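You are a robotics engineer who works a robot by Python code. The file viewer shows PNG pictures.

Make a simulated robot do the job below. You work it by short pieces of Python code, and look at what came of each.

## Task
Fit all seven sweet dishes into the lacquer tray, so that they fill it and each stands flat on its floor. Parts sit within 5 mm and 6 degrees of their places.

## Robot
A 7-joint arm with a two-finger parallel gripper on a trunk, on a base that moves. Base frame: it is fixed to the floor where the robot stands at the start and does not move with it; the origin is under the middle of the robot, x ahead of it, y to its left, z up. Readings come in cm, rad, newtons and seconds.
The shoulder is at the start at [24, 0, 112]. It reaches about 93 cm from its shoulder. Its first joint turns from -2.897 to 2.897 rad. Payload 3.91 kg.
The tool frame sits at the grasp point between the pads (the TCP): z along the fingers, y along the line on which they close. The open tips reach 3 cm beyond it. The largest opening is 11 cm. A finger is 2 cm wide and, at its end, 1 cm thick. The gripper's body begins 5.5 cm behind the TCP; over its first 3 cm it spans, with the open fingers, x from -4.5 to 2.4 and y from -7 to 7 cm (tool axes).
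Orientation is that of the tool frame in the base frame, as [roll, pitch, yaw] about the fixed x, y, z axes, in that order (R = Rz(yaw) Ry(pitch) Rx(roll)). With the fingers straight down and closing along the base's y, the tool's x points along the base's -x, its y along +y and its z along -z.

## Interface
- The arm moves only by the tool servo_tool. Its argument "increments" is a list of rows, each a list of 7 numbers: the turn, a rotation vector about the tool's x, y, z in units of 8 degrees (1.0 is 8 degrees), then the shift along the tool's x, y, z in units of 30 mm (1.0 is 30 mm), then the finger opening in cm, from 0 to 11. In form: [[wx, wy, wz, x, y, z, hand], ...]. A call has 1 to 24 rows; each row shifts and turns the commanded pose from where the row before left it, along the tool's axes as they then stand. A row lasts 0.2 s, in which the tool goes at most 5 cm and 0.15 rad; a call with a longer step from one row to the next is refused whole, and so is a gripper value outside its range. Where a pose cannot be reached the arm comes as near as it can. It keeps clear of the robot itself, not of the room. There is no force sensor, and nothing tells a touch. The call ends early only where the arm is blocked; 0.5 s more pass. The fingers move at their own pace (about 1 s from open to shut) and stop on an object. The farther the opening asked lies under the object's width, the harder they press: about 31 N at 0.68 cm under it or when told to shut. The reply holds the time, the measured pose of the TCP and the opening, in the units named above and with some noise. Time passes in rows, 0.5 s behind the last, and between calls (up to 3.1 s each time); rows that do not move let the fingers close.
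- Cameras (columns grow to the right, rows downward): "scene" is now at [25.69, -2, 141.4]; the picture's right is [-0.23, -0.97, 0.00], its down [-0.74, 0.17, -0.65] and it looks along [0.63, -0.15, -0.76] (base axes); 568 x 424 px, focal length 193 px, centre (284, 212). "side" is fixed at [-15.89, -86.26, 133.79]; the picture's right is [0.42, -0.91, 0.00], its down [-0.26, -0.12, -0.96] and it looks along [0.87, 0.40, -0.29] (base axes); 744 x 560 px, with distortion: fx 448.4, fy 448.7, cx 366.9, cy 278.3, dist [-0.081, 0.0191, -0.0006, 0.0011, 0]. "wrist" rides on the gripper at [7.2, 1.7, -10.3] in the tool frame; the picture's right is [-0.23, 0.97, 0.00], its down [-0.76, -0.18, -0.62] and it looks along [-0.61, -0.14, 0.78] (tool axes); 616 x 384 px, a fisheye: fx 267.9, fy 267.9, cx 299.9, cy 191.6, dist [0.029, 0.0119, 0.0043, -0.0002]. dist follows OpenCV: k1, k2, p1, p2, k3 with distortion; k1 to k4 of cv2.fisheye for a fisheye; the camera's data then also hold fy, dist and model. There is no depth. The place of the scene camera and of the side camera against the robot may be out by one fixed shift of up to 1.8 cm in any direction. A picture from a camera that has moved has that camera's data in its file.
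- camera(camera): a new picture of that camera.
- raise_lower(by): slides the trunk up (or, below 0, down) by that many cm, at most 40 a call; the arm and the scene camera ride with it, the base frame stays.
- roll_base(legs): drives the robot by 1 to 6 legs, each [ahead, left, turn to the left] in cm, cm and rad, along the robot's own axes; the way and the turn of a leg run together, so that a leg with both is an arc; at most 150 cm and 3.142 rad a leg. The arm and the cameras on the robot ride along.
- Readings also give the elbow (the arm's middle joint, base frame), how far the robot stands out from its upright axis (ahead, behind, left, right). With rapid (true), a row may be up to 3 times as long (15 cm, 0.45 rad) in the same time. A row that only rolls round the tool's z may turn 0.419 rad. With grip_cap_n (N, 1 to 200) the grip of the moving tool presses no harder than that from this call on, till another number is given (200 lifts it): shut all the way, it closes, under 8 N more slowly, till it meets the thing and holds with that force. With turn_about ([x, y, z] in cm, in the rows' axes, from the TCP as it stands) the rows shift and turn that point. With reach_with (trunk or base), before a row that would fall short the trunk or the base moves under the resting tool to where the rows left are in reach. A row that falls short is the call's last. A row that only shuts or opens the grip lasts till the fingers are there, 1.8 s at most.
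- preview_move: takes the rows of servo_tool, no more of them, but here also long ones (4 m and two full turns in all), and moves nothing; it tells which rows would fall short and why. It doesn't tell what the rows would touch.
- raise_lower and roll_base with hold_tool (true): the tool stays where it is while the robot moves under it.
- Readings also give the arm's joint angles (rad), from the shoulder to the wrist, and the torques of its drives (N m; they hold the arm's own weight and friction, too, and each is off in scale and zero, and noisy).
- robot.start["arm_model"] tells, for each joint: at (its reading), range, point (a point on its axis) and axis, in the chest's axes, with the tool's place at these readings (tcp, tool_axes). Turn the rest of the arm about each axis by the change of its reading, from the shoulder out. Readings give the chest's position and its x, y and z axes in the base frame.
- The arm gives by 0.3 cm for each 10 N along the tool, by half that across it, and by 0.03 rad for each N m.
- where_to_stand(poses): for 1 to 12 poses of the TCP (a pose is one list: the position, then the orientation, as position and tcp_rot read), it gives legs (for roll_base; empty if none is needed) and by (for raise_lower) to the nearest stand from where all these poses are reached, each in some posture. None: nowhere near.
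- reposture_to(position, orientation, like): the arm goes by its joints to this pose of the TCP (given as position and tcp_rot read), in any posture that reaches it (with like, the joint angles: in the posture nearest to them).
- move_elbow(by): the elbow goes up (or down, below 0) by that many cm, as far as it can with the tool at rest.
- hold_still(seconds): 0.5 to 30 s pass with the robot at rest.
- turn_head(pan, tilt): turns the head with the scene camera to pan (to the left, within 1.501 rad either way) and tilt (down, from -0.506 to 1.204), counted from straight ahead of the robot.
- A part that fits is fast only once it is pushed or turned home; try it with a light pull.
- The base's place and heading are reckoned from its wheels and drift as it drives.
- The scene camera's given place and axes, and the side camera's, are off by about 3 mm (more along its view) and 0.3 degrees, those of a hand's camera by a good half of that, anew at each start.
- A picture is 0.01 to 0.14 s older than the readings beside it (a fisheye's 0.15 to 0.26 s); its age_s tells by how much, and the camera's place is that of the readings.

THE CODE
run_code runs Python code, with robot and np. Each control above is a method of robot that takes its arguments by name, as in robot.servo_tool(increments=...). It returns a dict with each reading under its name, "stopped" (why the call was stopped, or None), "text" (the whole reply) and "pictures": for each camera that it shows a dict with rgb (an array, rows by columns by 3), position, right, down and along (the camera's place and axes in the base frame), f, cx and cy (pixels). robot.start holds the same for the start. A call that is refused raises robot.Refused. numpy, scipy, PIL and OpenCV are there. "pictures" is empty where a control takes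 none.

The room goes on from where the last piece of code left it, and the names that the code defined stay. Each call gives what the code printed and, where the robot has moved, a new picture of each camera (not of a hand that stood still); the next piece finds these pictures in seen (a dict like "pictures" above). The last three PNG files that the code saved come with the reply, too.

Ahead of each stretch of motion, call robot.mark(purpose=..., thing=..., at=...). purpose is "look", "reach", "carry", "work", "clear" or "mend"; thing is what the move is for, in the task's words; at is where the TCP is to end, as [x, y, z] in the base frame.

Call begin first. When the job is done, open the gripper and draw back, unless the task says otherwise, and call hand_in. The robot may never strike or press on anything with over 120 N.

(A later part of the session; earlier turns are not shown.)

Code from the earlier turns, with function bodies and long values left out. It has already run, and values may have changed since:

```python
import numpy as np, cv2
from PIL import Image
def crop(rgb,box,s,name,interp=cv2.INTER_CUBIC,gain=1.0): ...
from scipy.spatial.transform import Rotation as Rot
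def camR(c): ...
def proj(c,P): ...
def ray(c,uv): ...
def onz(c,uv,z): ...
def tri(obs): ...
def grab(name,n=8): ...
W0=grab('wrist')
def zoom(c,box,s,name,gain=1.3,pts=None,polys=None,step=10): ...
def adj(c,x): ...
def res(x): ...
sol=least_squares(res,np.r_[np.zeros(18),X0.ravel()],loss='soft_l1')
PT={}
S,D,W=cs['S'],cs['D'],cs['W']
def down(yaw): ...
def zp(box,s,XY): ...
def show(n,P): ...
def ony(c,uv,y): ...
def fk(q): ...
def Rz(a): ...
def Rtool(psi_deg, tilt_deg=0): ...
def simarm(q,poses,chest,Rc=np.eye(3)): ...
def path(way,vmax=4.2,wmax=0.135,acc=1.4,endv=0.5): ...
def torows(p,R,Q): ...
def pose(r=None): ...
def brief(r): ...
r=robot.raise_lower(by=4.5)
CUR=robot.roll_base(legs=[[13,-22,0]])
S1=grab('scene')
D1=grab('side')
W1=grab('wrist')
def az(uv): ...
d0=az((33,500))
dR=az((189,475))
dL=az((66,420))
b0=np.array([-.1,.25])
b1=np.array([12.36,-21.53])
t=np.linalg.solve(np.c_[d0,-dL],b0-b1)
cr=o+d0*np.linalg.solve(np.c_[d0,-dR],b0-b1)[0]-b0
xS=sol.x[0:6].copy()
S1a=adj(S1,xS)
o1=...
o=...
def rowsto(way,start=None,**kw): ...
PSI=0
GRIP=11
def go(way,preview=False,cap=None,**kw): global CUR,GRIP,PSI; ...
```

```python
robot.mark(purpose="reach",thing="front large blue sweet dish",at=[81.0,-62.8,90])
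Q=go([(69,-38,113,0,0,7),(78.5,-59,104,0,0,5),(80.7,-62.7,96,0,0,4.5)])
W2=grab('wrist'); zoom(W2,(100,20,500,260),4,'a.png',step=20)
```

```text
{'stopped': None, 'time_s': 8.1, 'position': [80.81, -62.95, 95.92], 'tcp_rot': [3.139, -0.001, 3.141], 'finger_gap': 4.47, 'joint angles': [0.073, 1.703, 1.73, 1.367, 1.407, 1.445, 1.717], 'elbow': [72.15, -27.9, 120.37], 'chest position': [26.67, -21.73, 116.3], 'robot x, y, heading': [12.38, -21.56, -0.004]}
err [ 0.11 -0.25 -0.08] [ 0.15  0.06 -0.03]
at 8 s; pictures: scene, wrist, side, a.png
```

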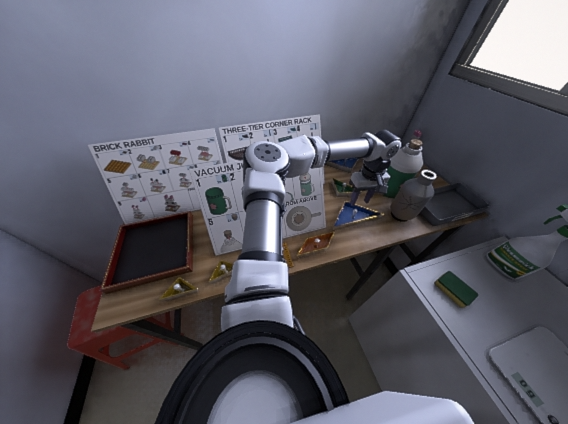

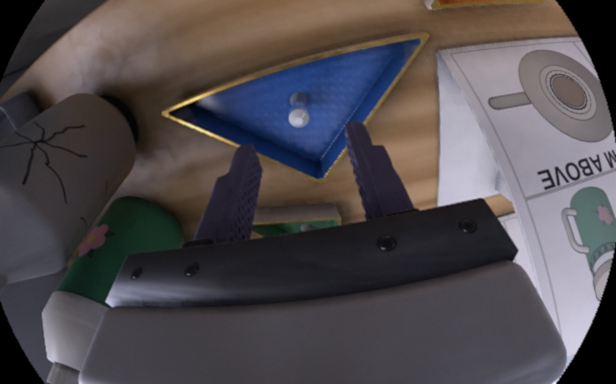

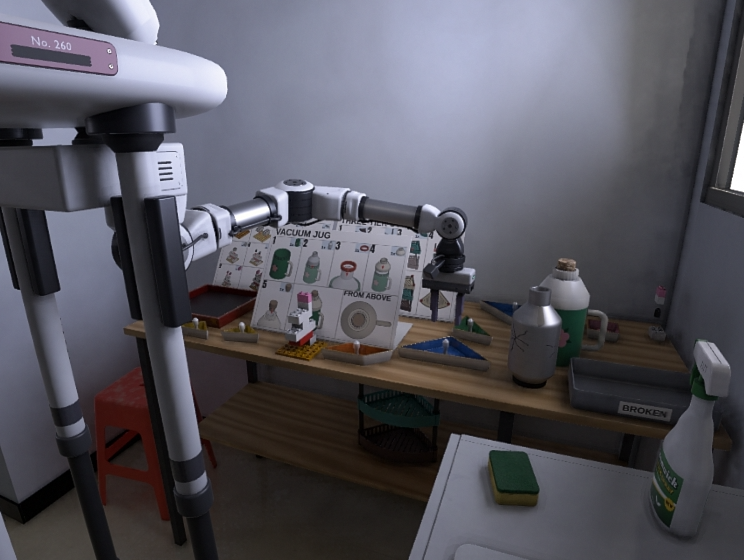

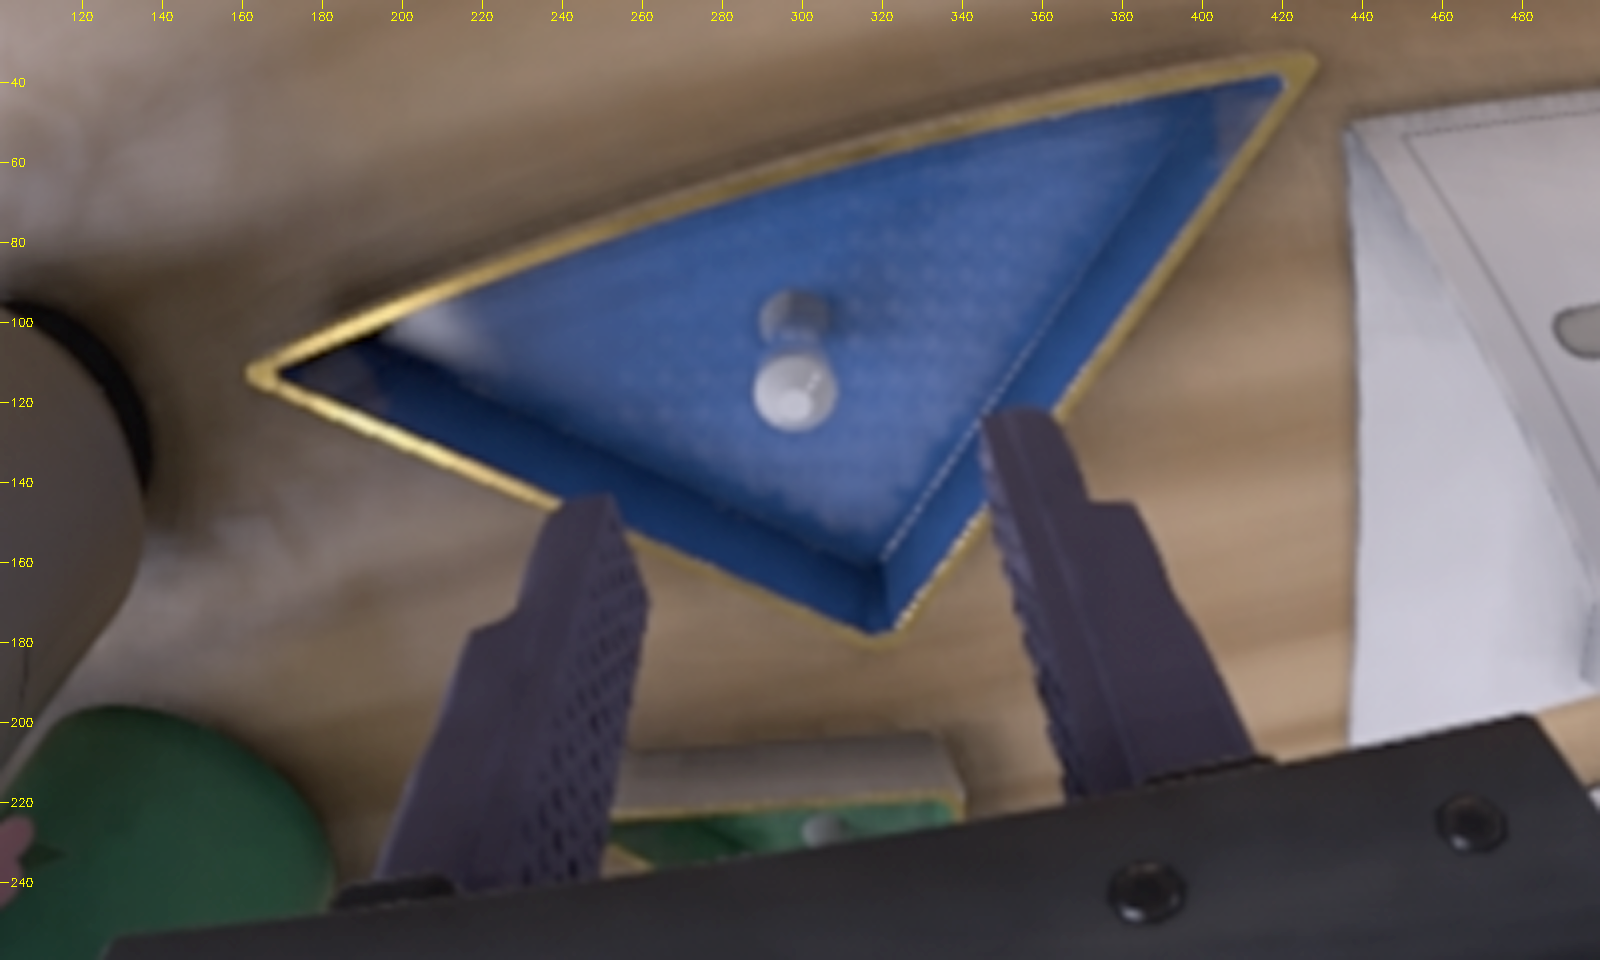

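```python
from scipy.ndimage import map_coordinates, gaussian_filter, gaussian_filter1d
def camtool(c,r):
    p,R=pose(r); return R.T@(c['position']-p), camR(c)@R
LOG=[(W0,robot.start),(W2,CUR)]
for c,r in LOG: a,b=camtool(c,r); print(a,np.round(b,4).tolist())
print('knob',tri([(W2,(298.4,117.4)),(W1,o1['B1']['W'])]),tri([(W2,(298.4,117.4)),(D,(445.3,341.7))]),onz(W2,[(298.4,117.4)],87.8),'foot',onz(W2,[(298.3,100)],84.1))
def tipc(r,gap): 
    p,R=pose(r); return [p+R@np.array(v) for s in(-1,1) for v in [(1,s*gap/2,3),(-1,s*gap/2,3),(1,s*(gap/2+1),3)]]
zoom(W2,(220,100,400,200),8,'a.png',pts=proj(W2,tipc(CUR,4.47)),gain=1.6)
zoom(W0,(170,100,440,210),5,'b.png',pts=proj(W0,tipc(robot.start,10.99)),gain=1.6)
def ortho(c,z,cen,half,res=0.04,name=None,gain=1.3,polys=None,pts=None):
    n=int(2*half/res); g=(np.arange(n)-(n-1)/2)*res
    X,Y=np.meshgrid(-g,-g,indexing='ij'); P=np.stack([X.ravel()+cen[0],Y.ravel()+cen[1],np.full(n*n,z)],1)
    uv=proj(c,P).astype(np.float32).reshape(n,n,2)
    im=cv2.remap(c['rgbf'],uv[...,0],uv[...,1],cv2.INTER_CUBIC)
    im=np.ascontiguousarray(np.clip(255*(np.clip(im,0,255)/255.)**(1/gain),0,255).astype(np.uint8))
    T=lambda x,y:((cen[1]-y)/res+(n-1)/2,(cen[0]-x)/res+(n-1)/2)
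    for x in range(int(cen[0]-half)+1,int(cen[0]+half)+1):
        Yp=int(T(x,0)[1]); cv2.line(im,(0,Yp),(8,Yp),(255,255,0),1)
        if x%2==0: cv2.putText(im,str(x),(10,Yp+4),0,.4,(255,255,0),1)
    for y in range(int(np.floor(cen[1]-half))+1,int(cen[1]+half)+1):
        Xp=int(T(0,y)[0]); cv2.line(im,(Xp,0),(Xp,8),(255,255,0),1)
        if y%2==0: cv2.putText(im,str(y),(Xp-10,20),0,.4,(255,255,0),1)
    for pl in polys or []:
        a=np.array([T(x,y) for x,y in np.array(pl)[:,:2]]); cv2.polylines(im,[np.round(a*16).astype(np.int32)],True,(0,255,255),1,cv2.LINE_AA,4)
    for x,y in (np.array(pts)[:,:2] if pts is not None and len(pts) else []):
        X_,Y_=T(x,y); cv2.circle(im,(int(X_*16),int(Y_*16)),20,(0,255,0),-1,cv2.LINE_AA,4)
    if name: Image.fromarray(im).save(name)
    return im
ortho(W2,86.25,(82,-63),13,0.025,'c.png');
```

```text
[  7.36   1.71 -10.3 ] [[-0.2271, 0.9739, 0.0013], [-0.7617, -0.1768, -0.6234], [-0.6069, -0.1426, 0.7819]]
[  7.31   1.73 -10.41] [[-0.2267, 0.974, -0.0008], [-0.7609, -0.1776, -0.6241], [-0.608, -0.1409, 0.7813]]
knob (array([ 81.07, -63.07,  87.64]), [0.04, 0.04]) (array([ 81.08, -63.01,  87.65]), [0.07, 0.07]) [[ 81.05 -63.06  87.8 ]] foot [[ 80.95 -63.05  84.1 ]]
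at 8 s; pictures: a.png, b.png, c.png
```

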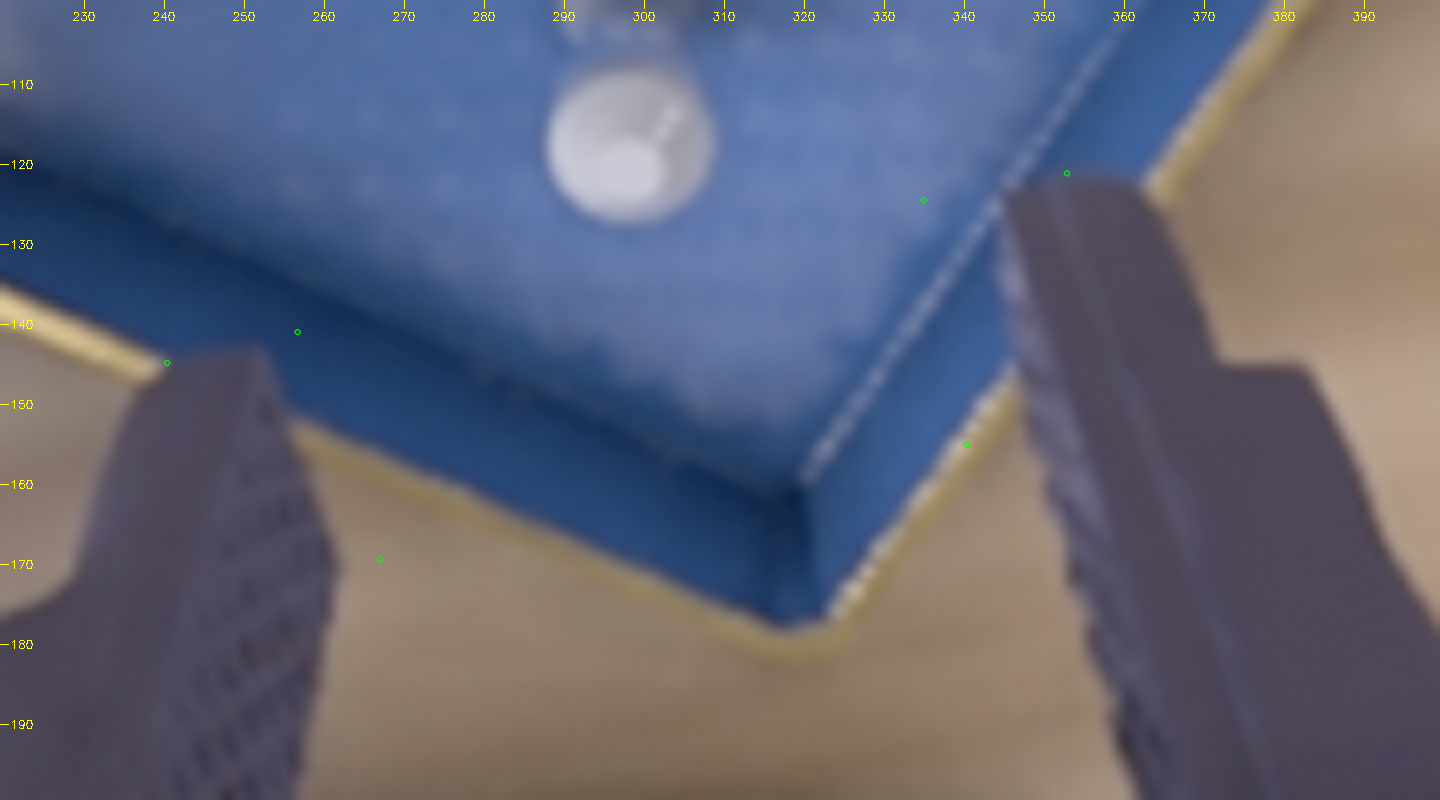

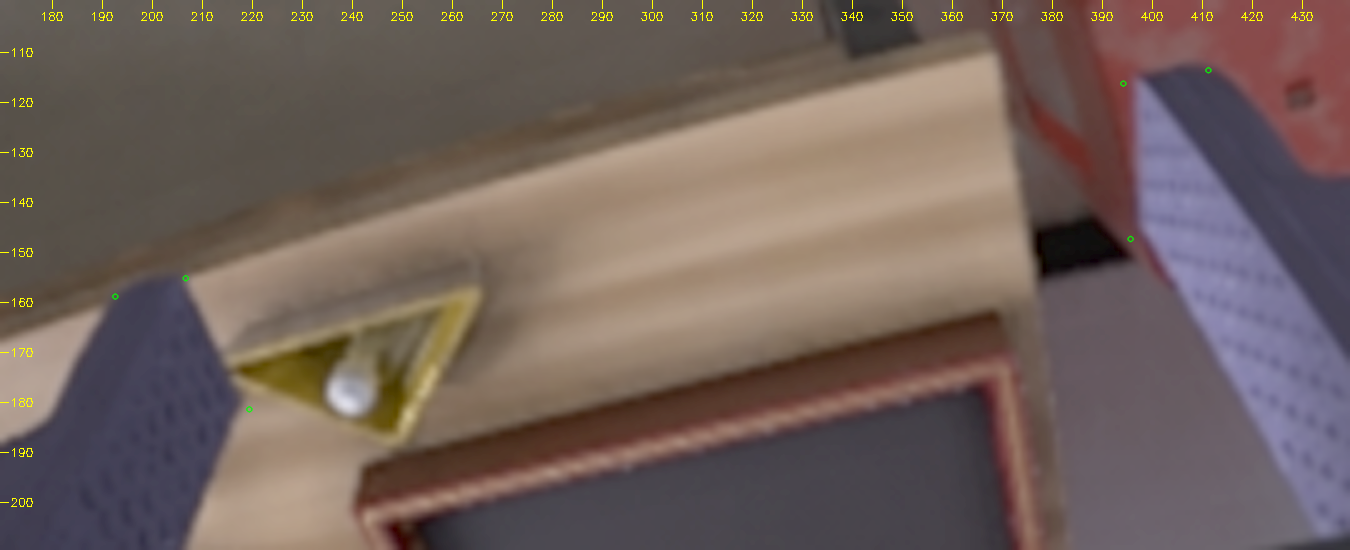

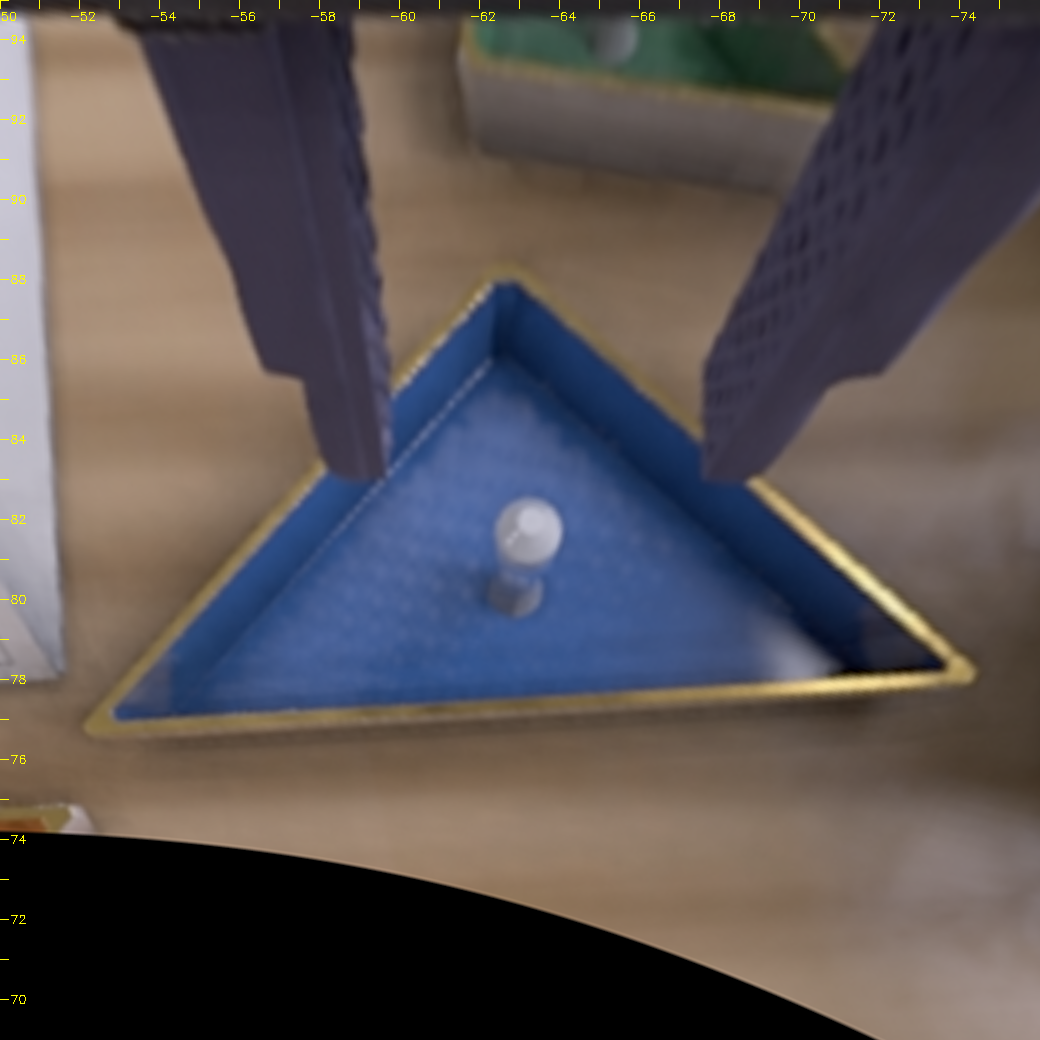

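```python
W2b=grab('wrist'); print(W2b['position'],W2['position'],W2b['age_s'],W2['age_s'], seen['wrist']['position'])
zoom(W2b,(220,100,400,200),8,'a.png',pts=proj(W2b,tipc(CUR,4.47)),gain=1.6)
print(np.abs(W2b['rgbf']-W2['rgbf']).mean())
```

```text
[ 73.51 -61.24 106.34] [ 73.51 -61.24 106.34] 0.224 0.224 [ 73.51 -61.24 106.34]
0.74502826
at 8 s; pictures: a.png
```

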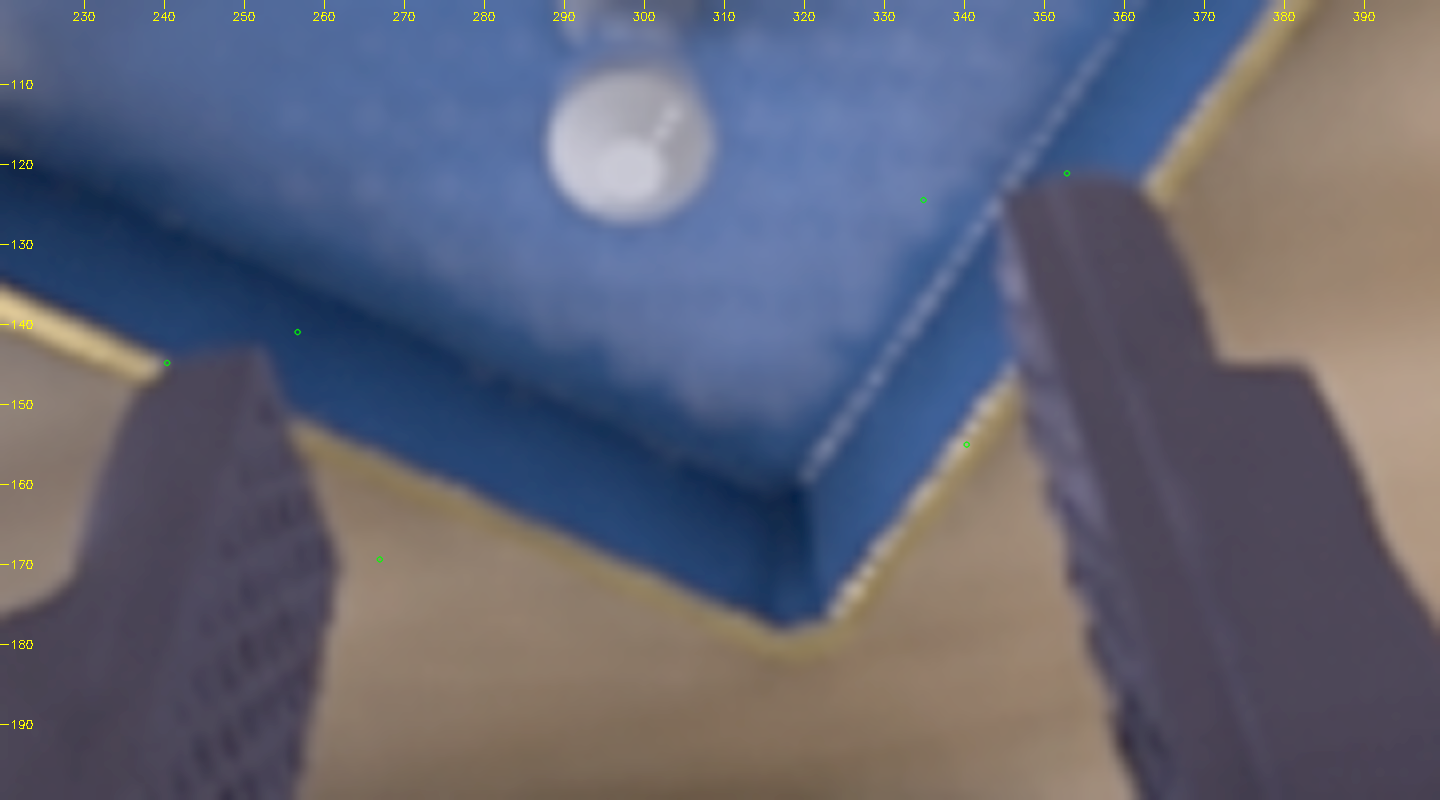

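```python
def samp(c,P):
    uv=proj(c,P.reshape(-1,3)); im=c['rgbf']
    v=np.stack([map_coordinates(im[...,k],[uv[:,1],uv[:,0]],order=3 if False else 1,mode='nearest') for k in range(3)],-1)
    return v.reshape(P.shape[:-1]+(3,))
def strip(c,A,B,z,w=1.2,res=0.02,step=0.1):
    A=np.array(A[:2],float);B=np.array(B[:2],float); L=np.linalg.norm(B-A); t=(B-A)/L; n=np.array([t[1],-t[0]]) # outward for CCW
    s=np.arange(0,L,step); d=np.arange(-w,w+1e-6,res)
    P=A+s[:,None,None]*t+d[None,:,None]*n; P=np.concatenate([P,np.full(P.shape[:2]+(1,),z)],-1)
    return samp(c,P),s,d,A,t,n
def prof(c,A,B,z,rng=(.15,.85),w=.8):
    I,s,d,*_=strip(c,A,B,z,w); m=(s>rng[0]*s[-1])&(s<rng[1]*s[-1]); return d,I[m].mean(0)
def plotprofs(items,name):
    H=220;Wd=480; cols=3; rows=int(np.ceil(len(items)/cols)); im=np.full((rows*H,cols*Wd,3),255,np.uint8)
    for i,(lab,d,p) in enumerate(items):
        ox,oy=(i%cols)*Wd,(i//cols)*H; X=lambda v:ox+10+(v-d[0])/(d[-1]-d[0])*(Wd-20)
        for g in np.arange(np.ceil(d[0]*10),np.floor(d[-1]*10)+1)/10:
            cv2.line(im,(int(X(g)),oy+15),(int(X(g)),oy+H-15),(120,120,120) if abs(g)<1e-6 else (225,225,225),1)
            if round(g*10)%2==0: cv2.putText(im,'%.1f'%g,(int(X(g))-10,oy+H-3),0,.33,(0,0,0),1)
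        for k,col in enumerate([(220,0,0),(0,160,0),(0,0,220)]):
            cv2.polylines(im,[np.round(np.c_[X(d),oy+H-15-p[:,k]/255*(H-30)]*16).astype(np.int32)],False,col,1,cv2.LINE_AA,4)
        cv2.putText(im,lab,(ox+12,oy+12),0,.45,(0,0,0),1)
    Image.fromarray(im).save(name)
def xf(P,x,y,a):
    a=np.radians(a); return np.array(P)@np.array([[np.cos(a),np.sin(a)],[-np.sin(a),np.cos(a)]])+[x,y]
def inset(P,e):
    P=np.array(P,float); out=[]
    for i in range(len(P)):
        t0=P[i]-P[i-1]; t1=P[(i+1)%len(P)]-P[i]; n0=np.array([t0[1],-t0[0]])/np.linalg.norm(t0); n1=np.array([t1[1],-t1[0]])/np.linalg.norm(t1)
        out.append(P[i]+np.linalg.solve(np.array([n0,n1]),[-e,-e]))
    return np.array(out)
def triP(h): return np.array([[-h/3,-h],[2*h/3,0],[-h/3,h]])  # apex +x, CCW, centroid at 0
Pb=xf(triP(11.5),81.07,-63.05,3.3)
items=[]
for lab,c in (('W2',W2),('W1',W1)):
    for i,rg in enumerate([(.12,.45),(.55,.9),(.1,.9)]): items.append((lab+' B1 e%d'%i,*prof(c,Pb[i],Pb[(i+1)%3],86.25,rg)))
def sq(h): return np.array([[-h,-h],[h,-h],[h,h],[-h,h]],float)
Pt=xf(sq(12.06),83.65,12.65,3.0)
for i,rg in enumerate([(.1,.9),(.1,.4),(.5,.9),(.1,.9)]): items.append(('W1 tray e%d'%i,*prof(W1,Pt[i],Pt[(i+1)%4],86.5,rg,1.2)))
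Pt0=Pt-[0,.3]
for i,rg in ((2,(.7,.95)),(3,(.1,.9))): items.append(('W0 tray e%d'%i,*prof(W0,Pt0[i],Pt0[(i+1)%4],86.5,rg,1.2)))
plotprofs(items,'a.png')
ortho(W1,86.5,(80,8),19,0.035,'b.png',polys=[Pt]);
```

```text
at 8 s; pictures: a.png, b.png
```

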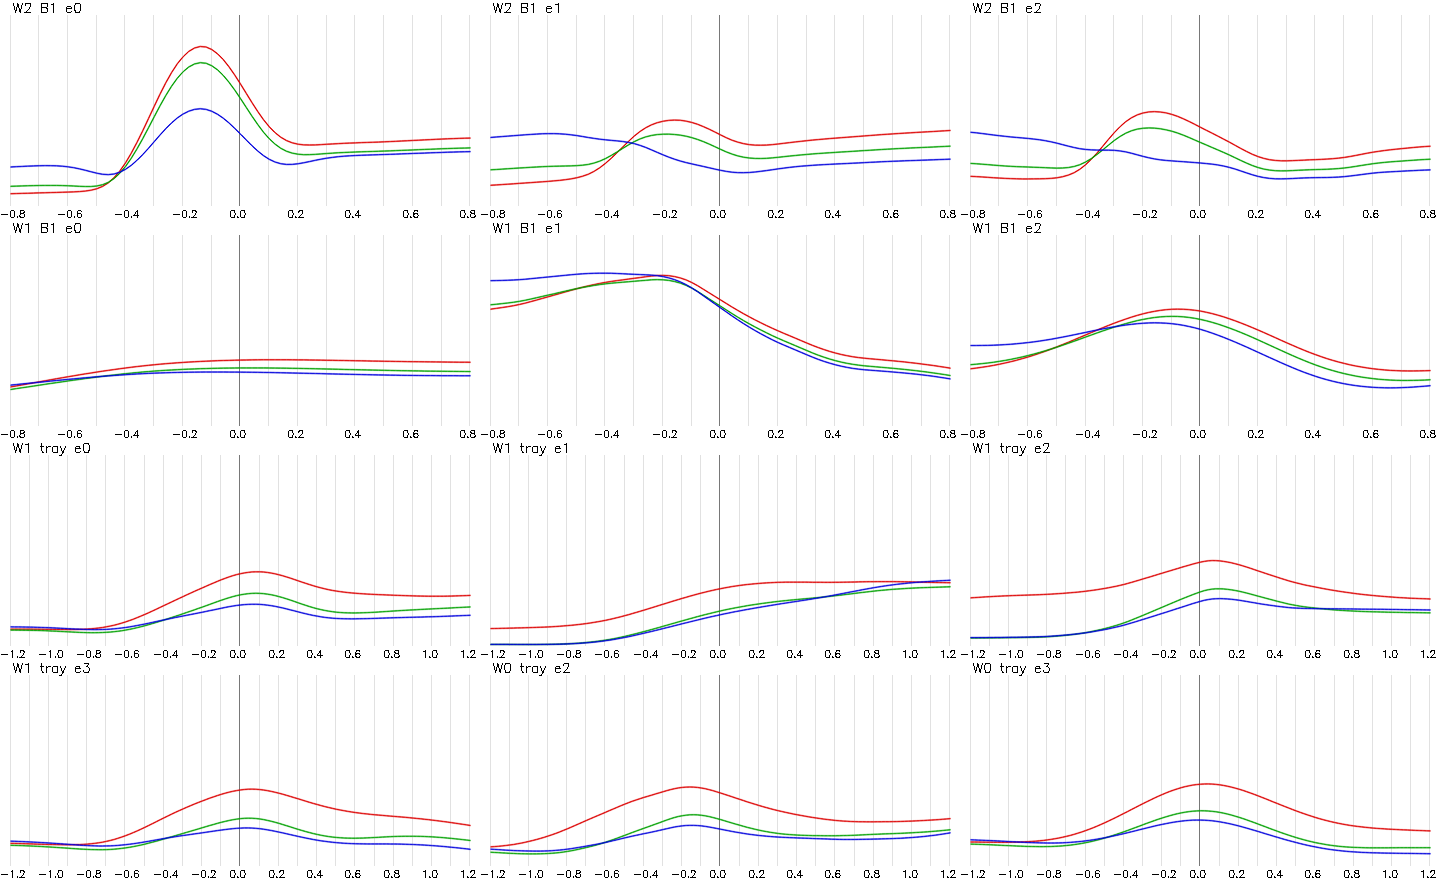

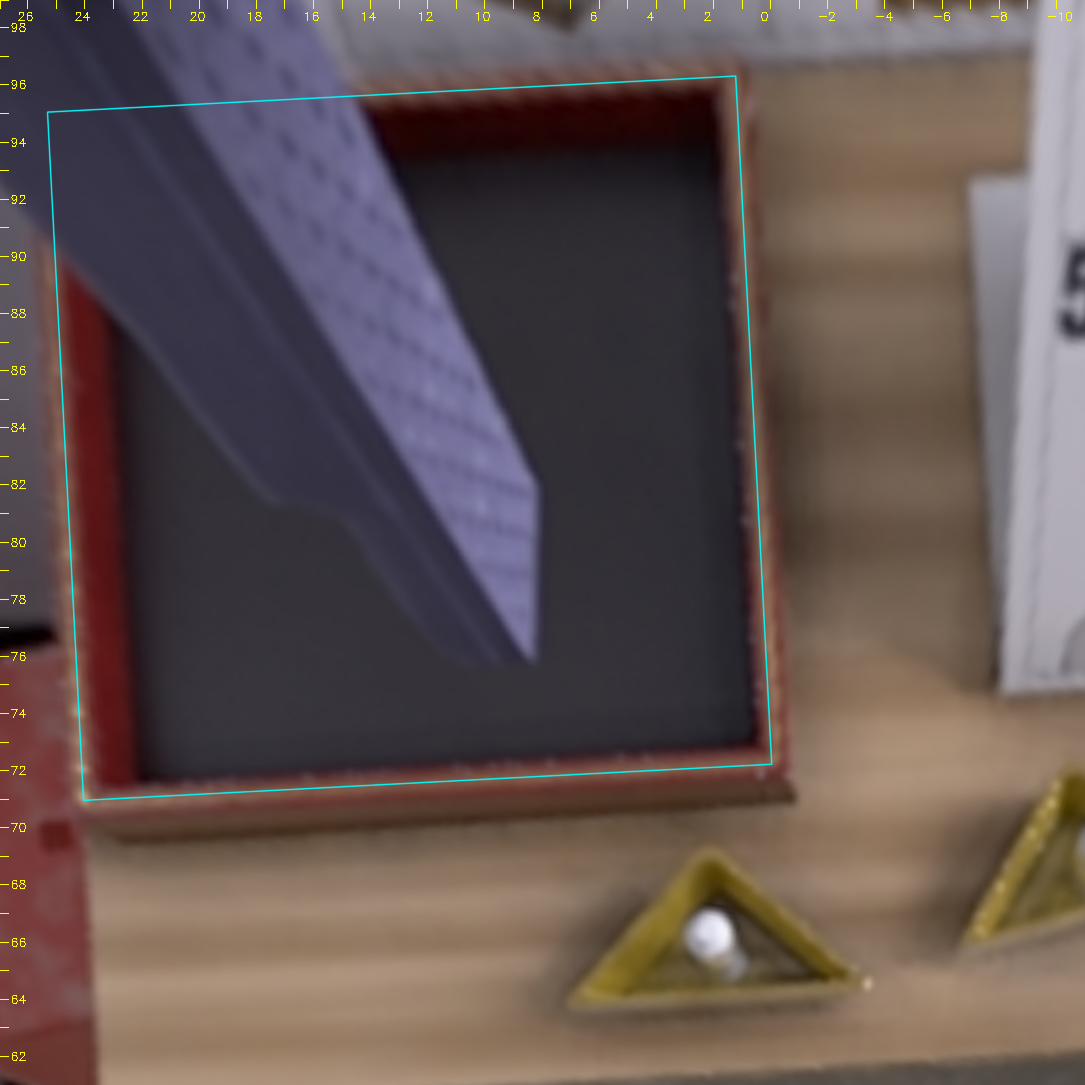

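```python
def Tct():
    a=[camtool(c,r) for c,r in LOG]; t=np.mean([x[0] for x in a],0); M=np.mean([x[1] for x in a],0); U,_,Vt=np.linalg.svd(M); return t,U@Vt
def toolfrom(c):
    t,M=Tct(); R=camR(c).T@M; return c['position']-R@t,R
def ang(R,ref):
    psi=np.degrees(np.arctan2(-R[0,1],R[1,1])); psi+=360*np.round((ref-psi)/360)
    return psi,np.degrees(Rot.from_matrix(Rtool(psi).T@R).as_rotvec()[1])
def here():
    c=robot.camera(camera='wrist')['pictures']['wrist']; return toolfrom(c)
def plan(way,grip=None,gat=0,rest=0,tail=None,start=None,**kw):
    p,R=start or here(); psi,tilt=ang(R,PSI)
    Q=path([(*p,psi,tilt,0)]+[(*w,0) for w in way],**kw)
    Q[:,5]=GRIP
    if grip is not None: Q[gat:,5]=grip
    rows=torows(p,R,Q); g=float(Q[-1,5])
    rows+=[[0,0,0,0,0,0,g]]*rest
    if tail is not None: rows+=[[0,0,0,0,0,0,float(tail)]]
    return rows,Q,(p,R)
def pv(way,**kw):
    rows,Q,(p,R)=plan(way,**kw); k=int(np.ceil(len(Q)/23))
    rr=torows(p,R,np.r_[Q[k-1:-1:k],Q[-1:]])
    print(len(rows),'rows;',robot.preview_move(increments=rr)['text']); return Q
def run(rows,Qend,cap=None):
    global CUR,PSI,GRIP
    assert len(rows)<=24,len(rows)
    a=dict(increments=rows)
    if cap: a['grip_cap_n']=cap
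    CUR=robot.servo_tool(**a); PSI=Qend[3]; GRIP=rows[-1][6]; brief(CUR)
    c=CUR['pictures'].get('wrist') or robot.camera(camera='wrist')['pictures']['wrist']; LOG.append((c,CUR))
    p,R=toolfrom(c); print('tool',p,'err',p-Qend[:3],np.degrees(Rot.from_matrix(R@Rtool(*Qend[3:5]).T).as_rotvec()),'torq',CUR['joint torques'])
def go(way,cap=None,**kw):
    rows,Q,_=plan(way,**kw); run(rows,Q[-1],cap); return Q
GRIP=4.5; PSI=0
print(toolfrom(W2))
robot.mark(purpose="reach",thing="front large blue sweet dish",at=[81.07,-63.05,89.7])
Q=go([(81.05,-63.04,92.5,0,0),(81.07,-63.05,89.7,0,0)],rest=1,tail=0,vmax=2.5)
W3=grab('wrist'); zoom(W3,(60,20,560,280),3,'a.png',step=20); D3=grab('side'); zoom(D3,(385,290,505,380),10,'b.png')
```

```text
(array([ 80.84, -62.93,  95.98]), array([[-1.,  0., -0.],
       [ 0.,  1.,  0.],
       [ 0.,  0., -1.]]))
{'stopped': None, 'time_s': 10.2, 'position': [81.0, -62.98, 89.57], 'tcp_rot': [-3.133, -0.003, 3.141], 'finger_gap': 0.0, 'joint angles': [0.086, 1.616, 1.791, 1.344, 1.471, 1.361, 1.724], 'elbow': [71.92, -28.51, 117.14], 'chest position': [26.66, -21.73, 116.3], 'robot x, y, heading': [12.39, -21.56, -0.004]}
tool [ 81.14 -63.01  89.55] err [ 0.07  0.04 -0.15] [-0.45  0.15 -0.06] torq [-0.11, 19.23, -7.48, -1.26, 0.22, -0.05, 0.08]
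at 10 s; pictures: scene, wrist, side, a.png, b.png
```

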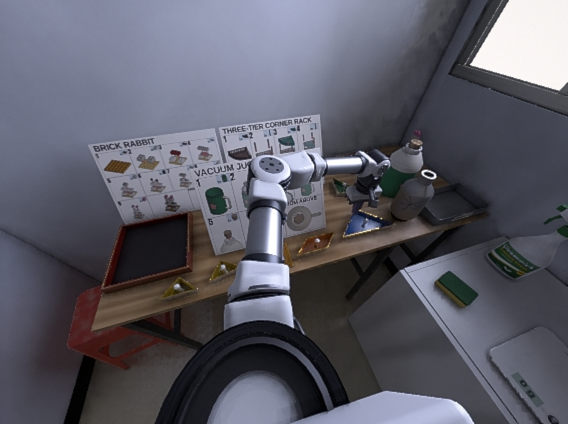

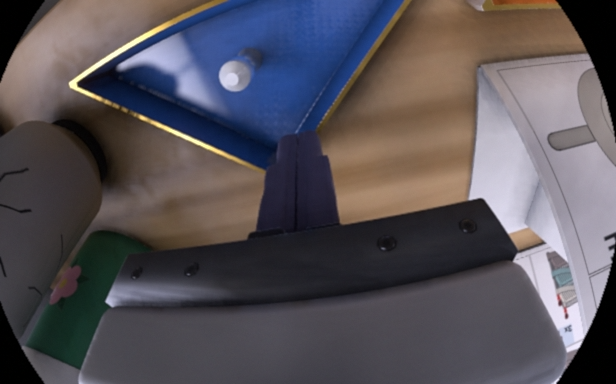

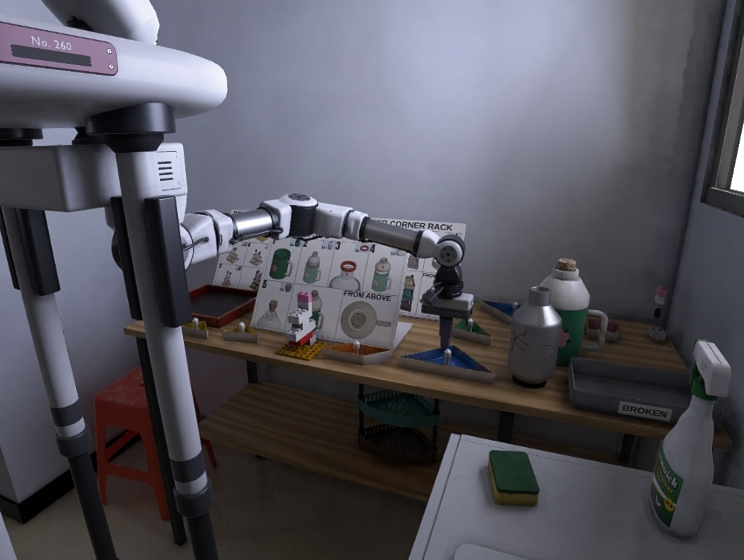

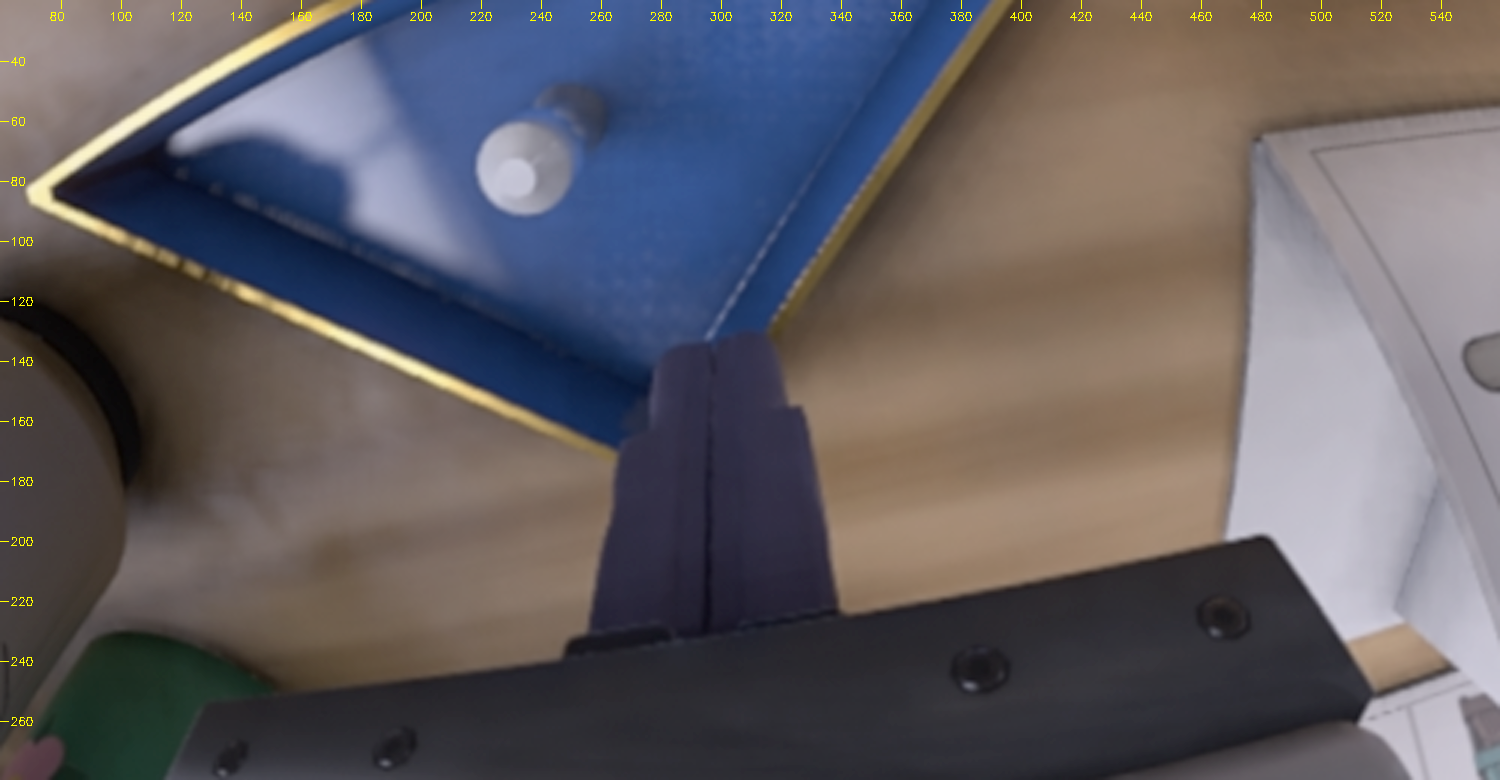

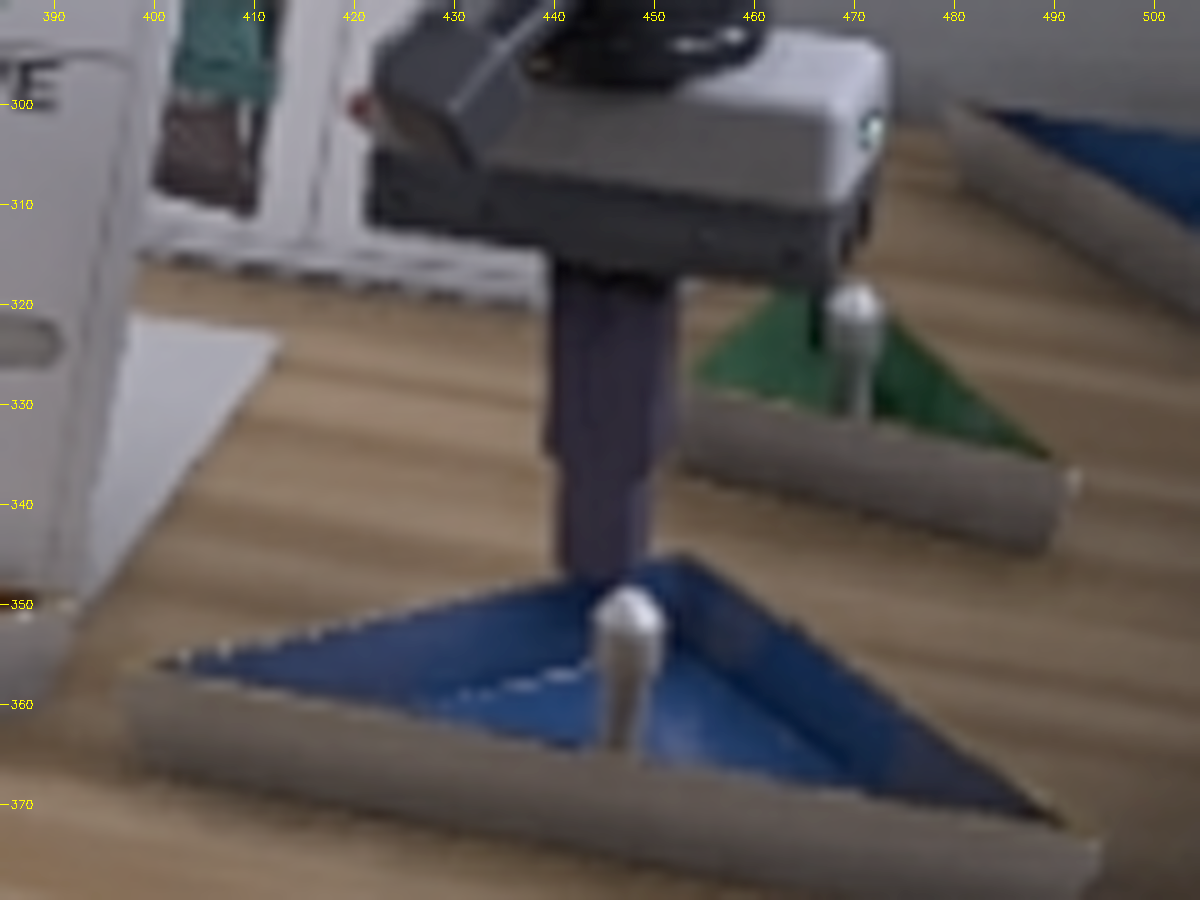

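```python
print('old knob in W3',proj(W3,[[81.07,-63.05,87.65]]),'tip corners',proj(W3,[toolfrom(W3)[0]+toolfrom(W3)[1]@np.array(v) for v in [(1,0,3),(-1,0,3)]]))
uvk=zp((60,20),3,[(525,168)])[0]
print(tri([(W3,uvk),(D,zp((385,290),10,[(628,625)])[0])]),onz(W3,[uvk],87.65),onz(D,zp((385,290),10,[(628,625)]),87.65))
ortho(W3,86.25,(79,-64),15,0.03,'a.png',polys=[Pb]);
d=np.abs(D3['rgbf']-D1['rgbf']).mean(2); Image.fromarray(np.clip(cv2.resize(d[230:440,240:700],None,fx=3,fy=3)*6,0,255).astype(np.uint8)).save('b.png')
S3=grab('scene'); zoom(S3,(290,150,450,265),8,'c.png')
```

```text
old knob in W3 [[298.82 156.93]] tip corners [[295.51 132.37]
 [303.53 162.22]]
(array([ 76.04, -64.86,  87.56]), [0.08, 0.08]) [[ 76.05 -64.91  87.65]] [[ 75.78 -64.84  87.65]]
at 10 s; pictures: a.png, b.png, c.png
```

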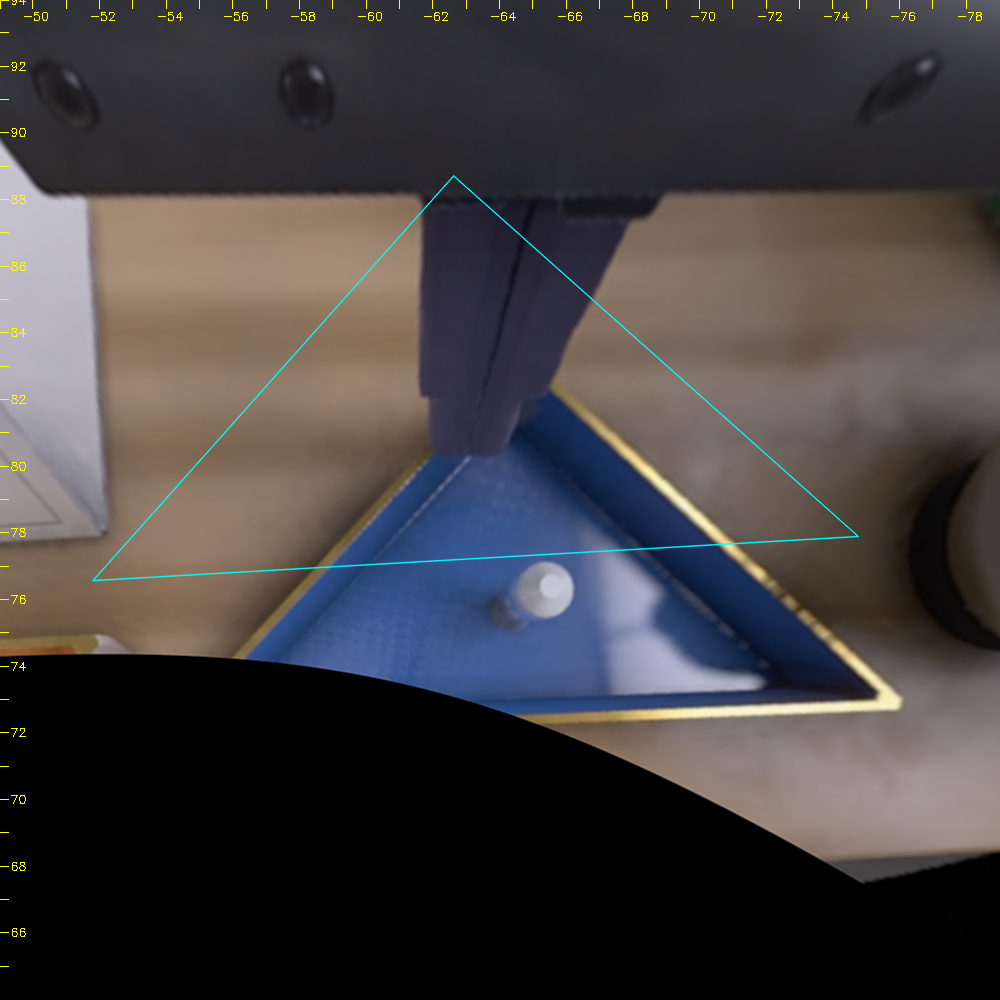

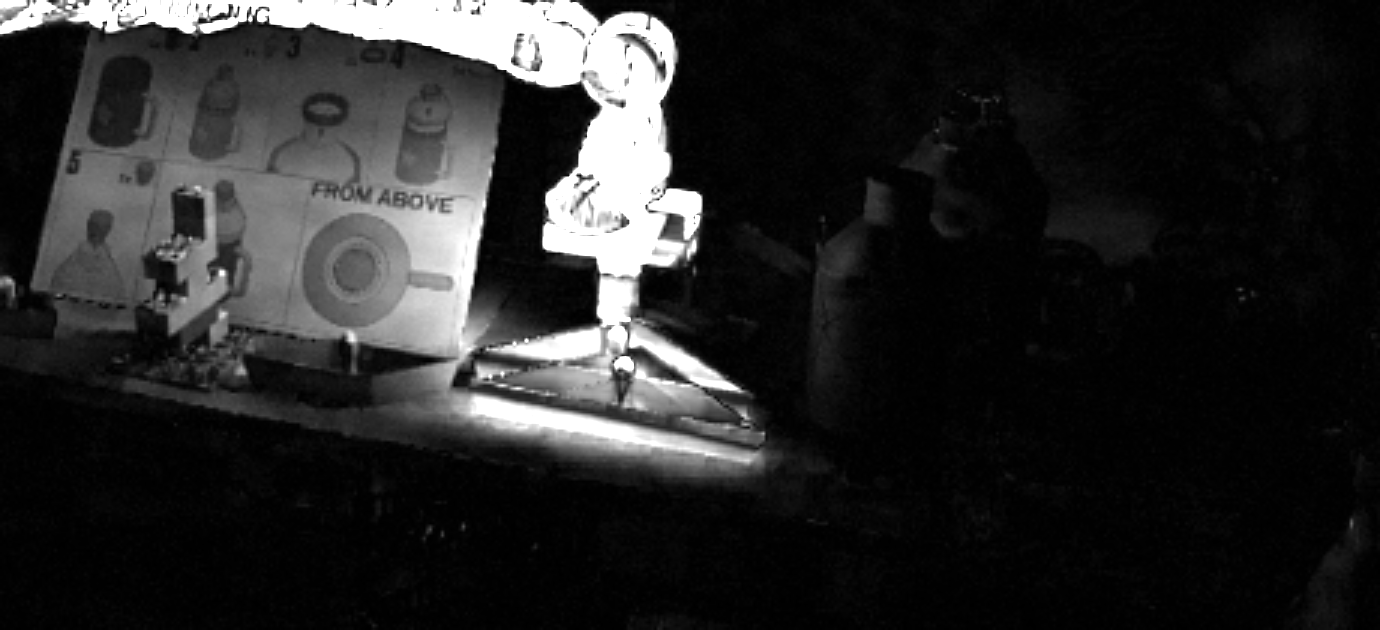

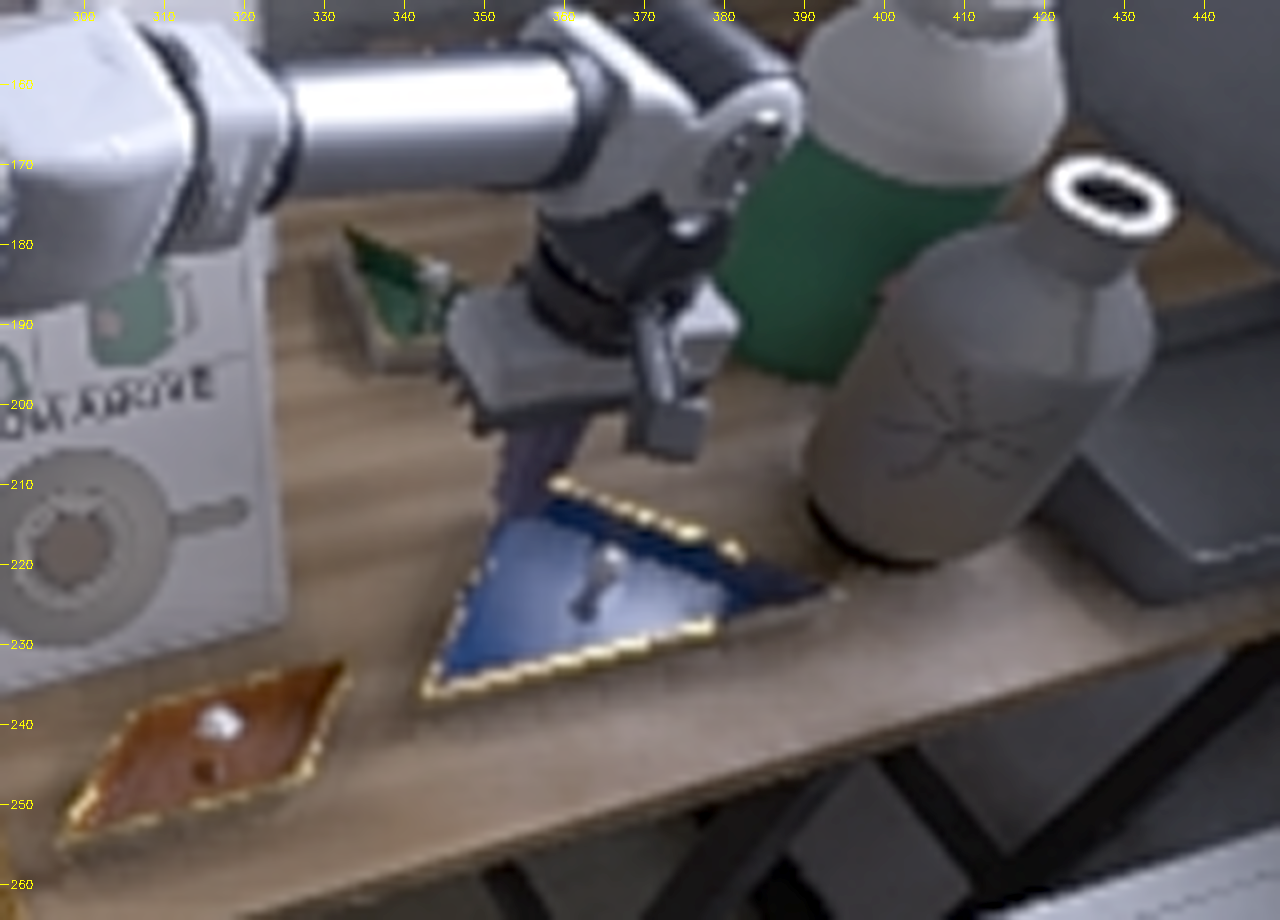

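```python
robot.mark(purpose="mend",thing="front large blue sweet dish",at=[76.05,-64.9,89.5])
Q=go([(80.2,-63.5,91.8,0,0),(77,-64.8,92.3,0,0),(76.05,-64.9,91,0,0),(76.05,-64.9,89.5,0,0)],grip=4.0,rest=1,vmax=2.0)
W4=grab('wrist'); p,R=toolfrom(W4)
zoom(W4,(200,80,400,220),6,'a.png',pts=proj(W4,[p+R@np.array(v) for v in [(0,0,p[2]-87.6),(1,2,3),(-1,2,3),(1,-2,3),(-1,-2,3)]]))
D4=grab('side'); zoom(D4,(385,300,505,390),10,'b.png')
```

```text
{'stopped': None, 'time_s': 11.8, 'position': [76.04, -65.0, 89.69], 'tcp_rot': [3.136, 0.001, 3.14], 'finger_gap': 4.01, 'joint angles': [0.124, 1.628, 1.796, 1.445, 1.484, 1.358, 1.585], 'elbow': [71.77, -29.83, 117.67], 'chest position': [26.66, -21.73, 116.3], 'robot x, y, heading': [12.39, -21.57, -0.004]}
tool [ 75.96 -65.06  89.63] err [-0.09 -0.16  0.13] [ 0.22  0.08 -0.09] torq [-0.41, 18.7, -7.68, -0.72, 0.21, -0.07, 0.06]
at 12 s; pictures: scene, wrist, side, a.png, b.png
```

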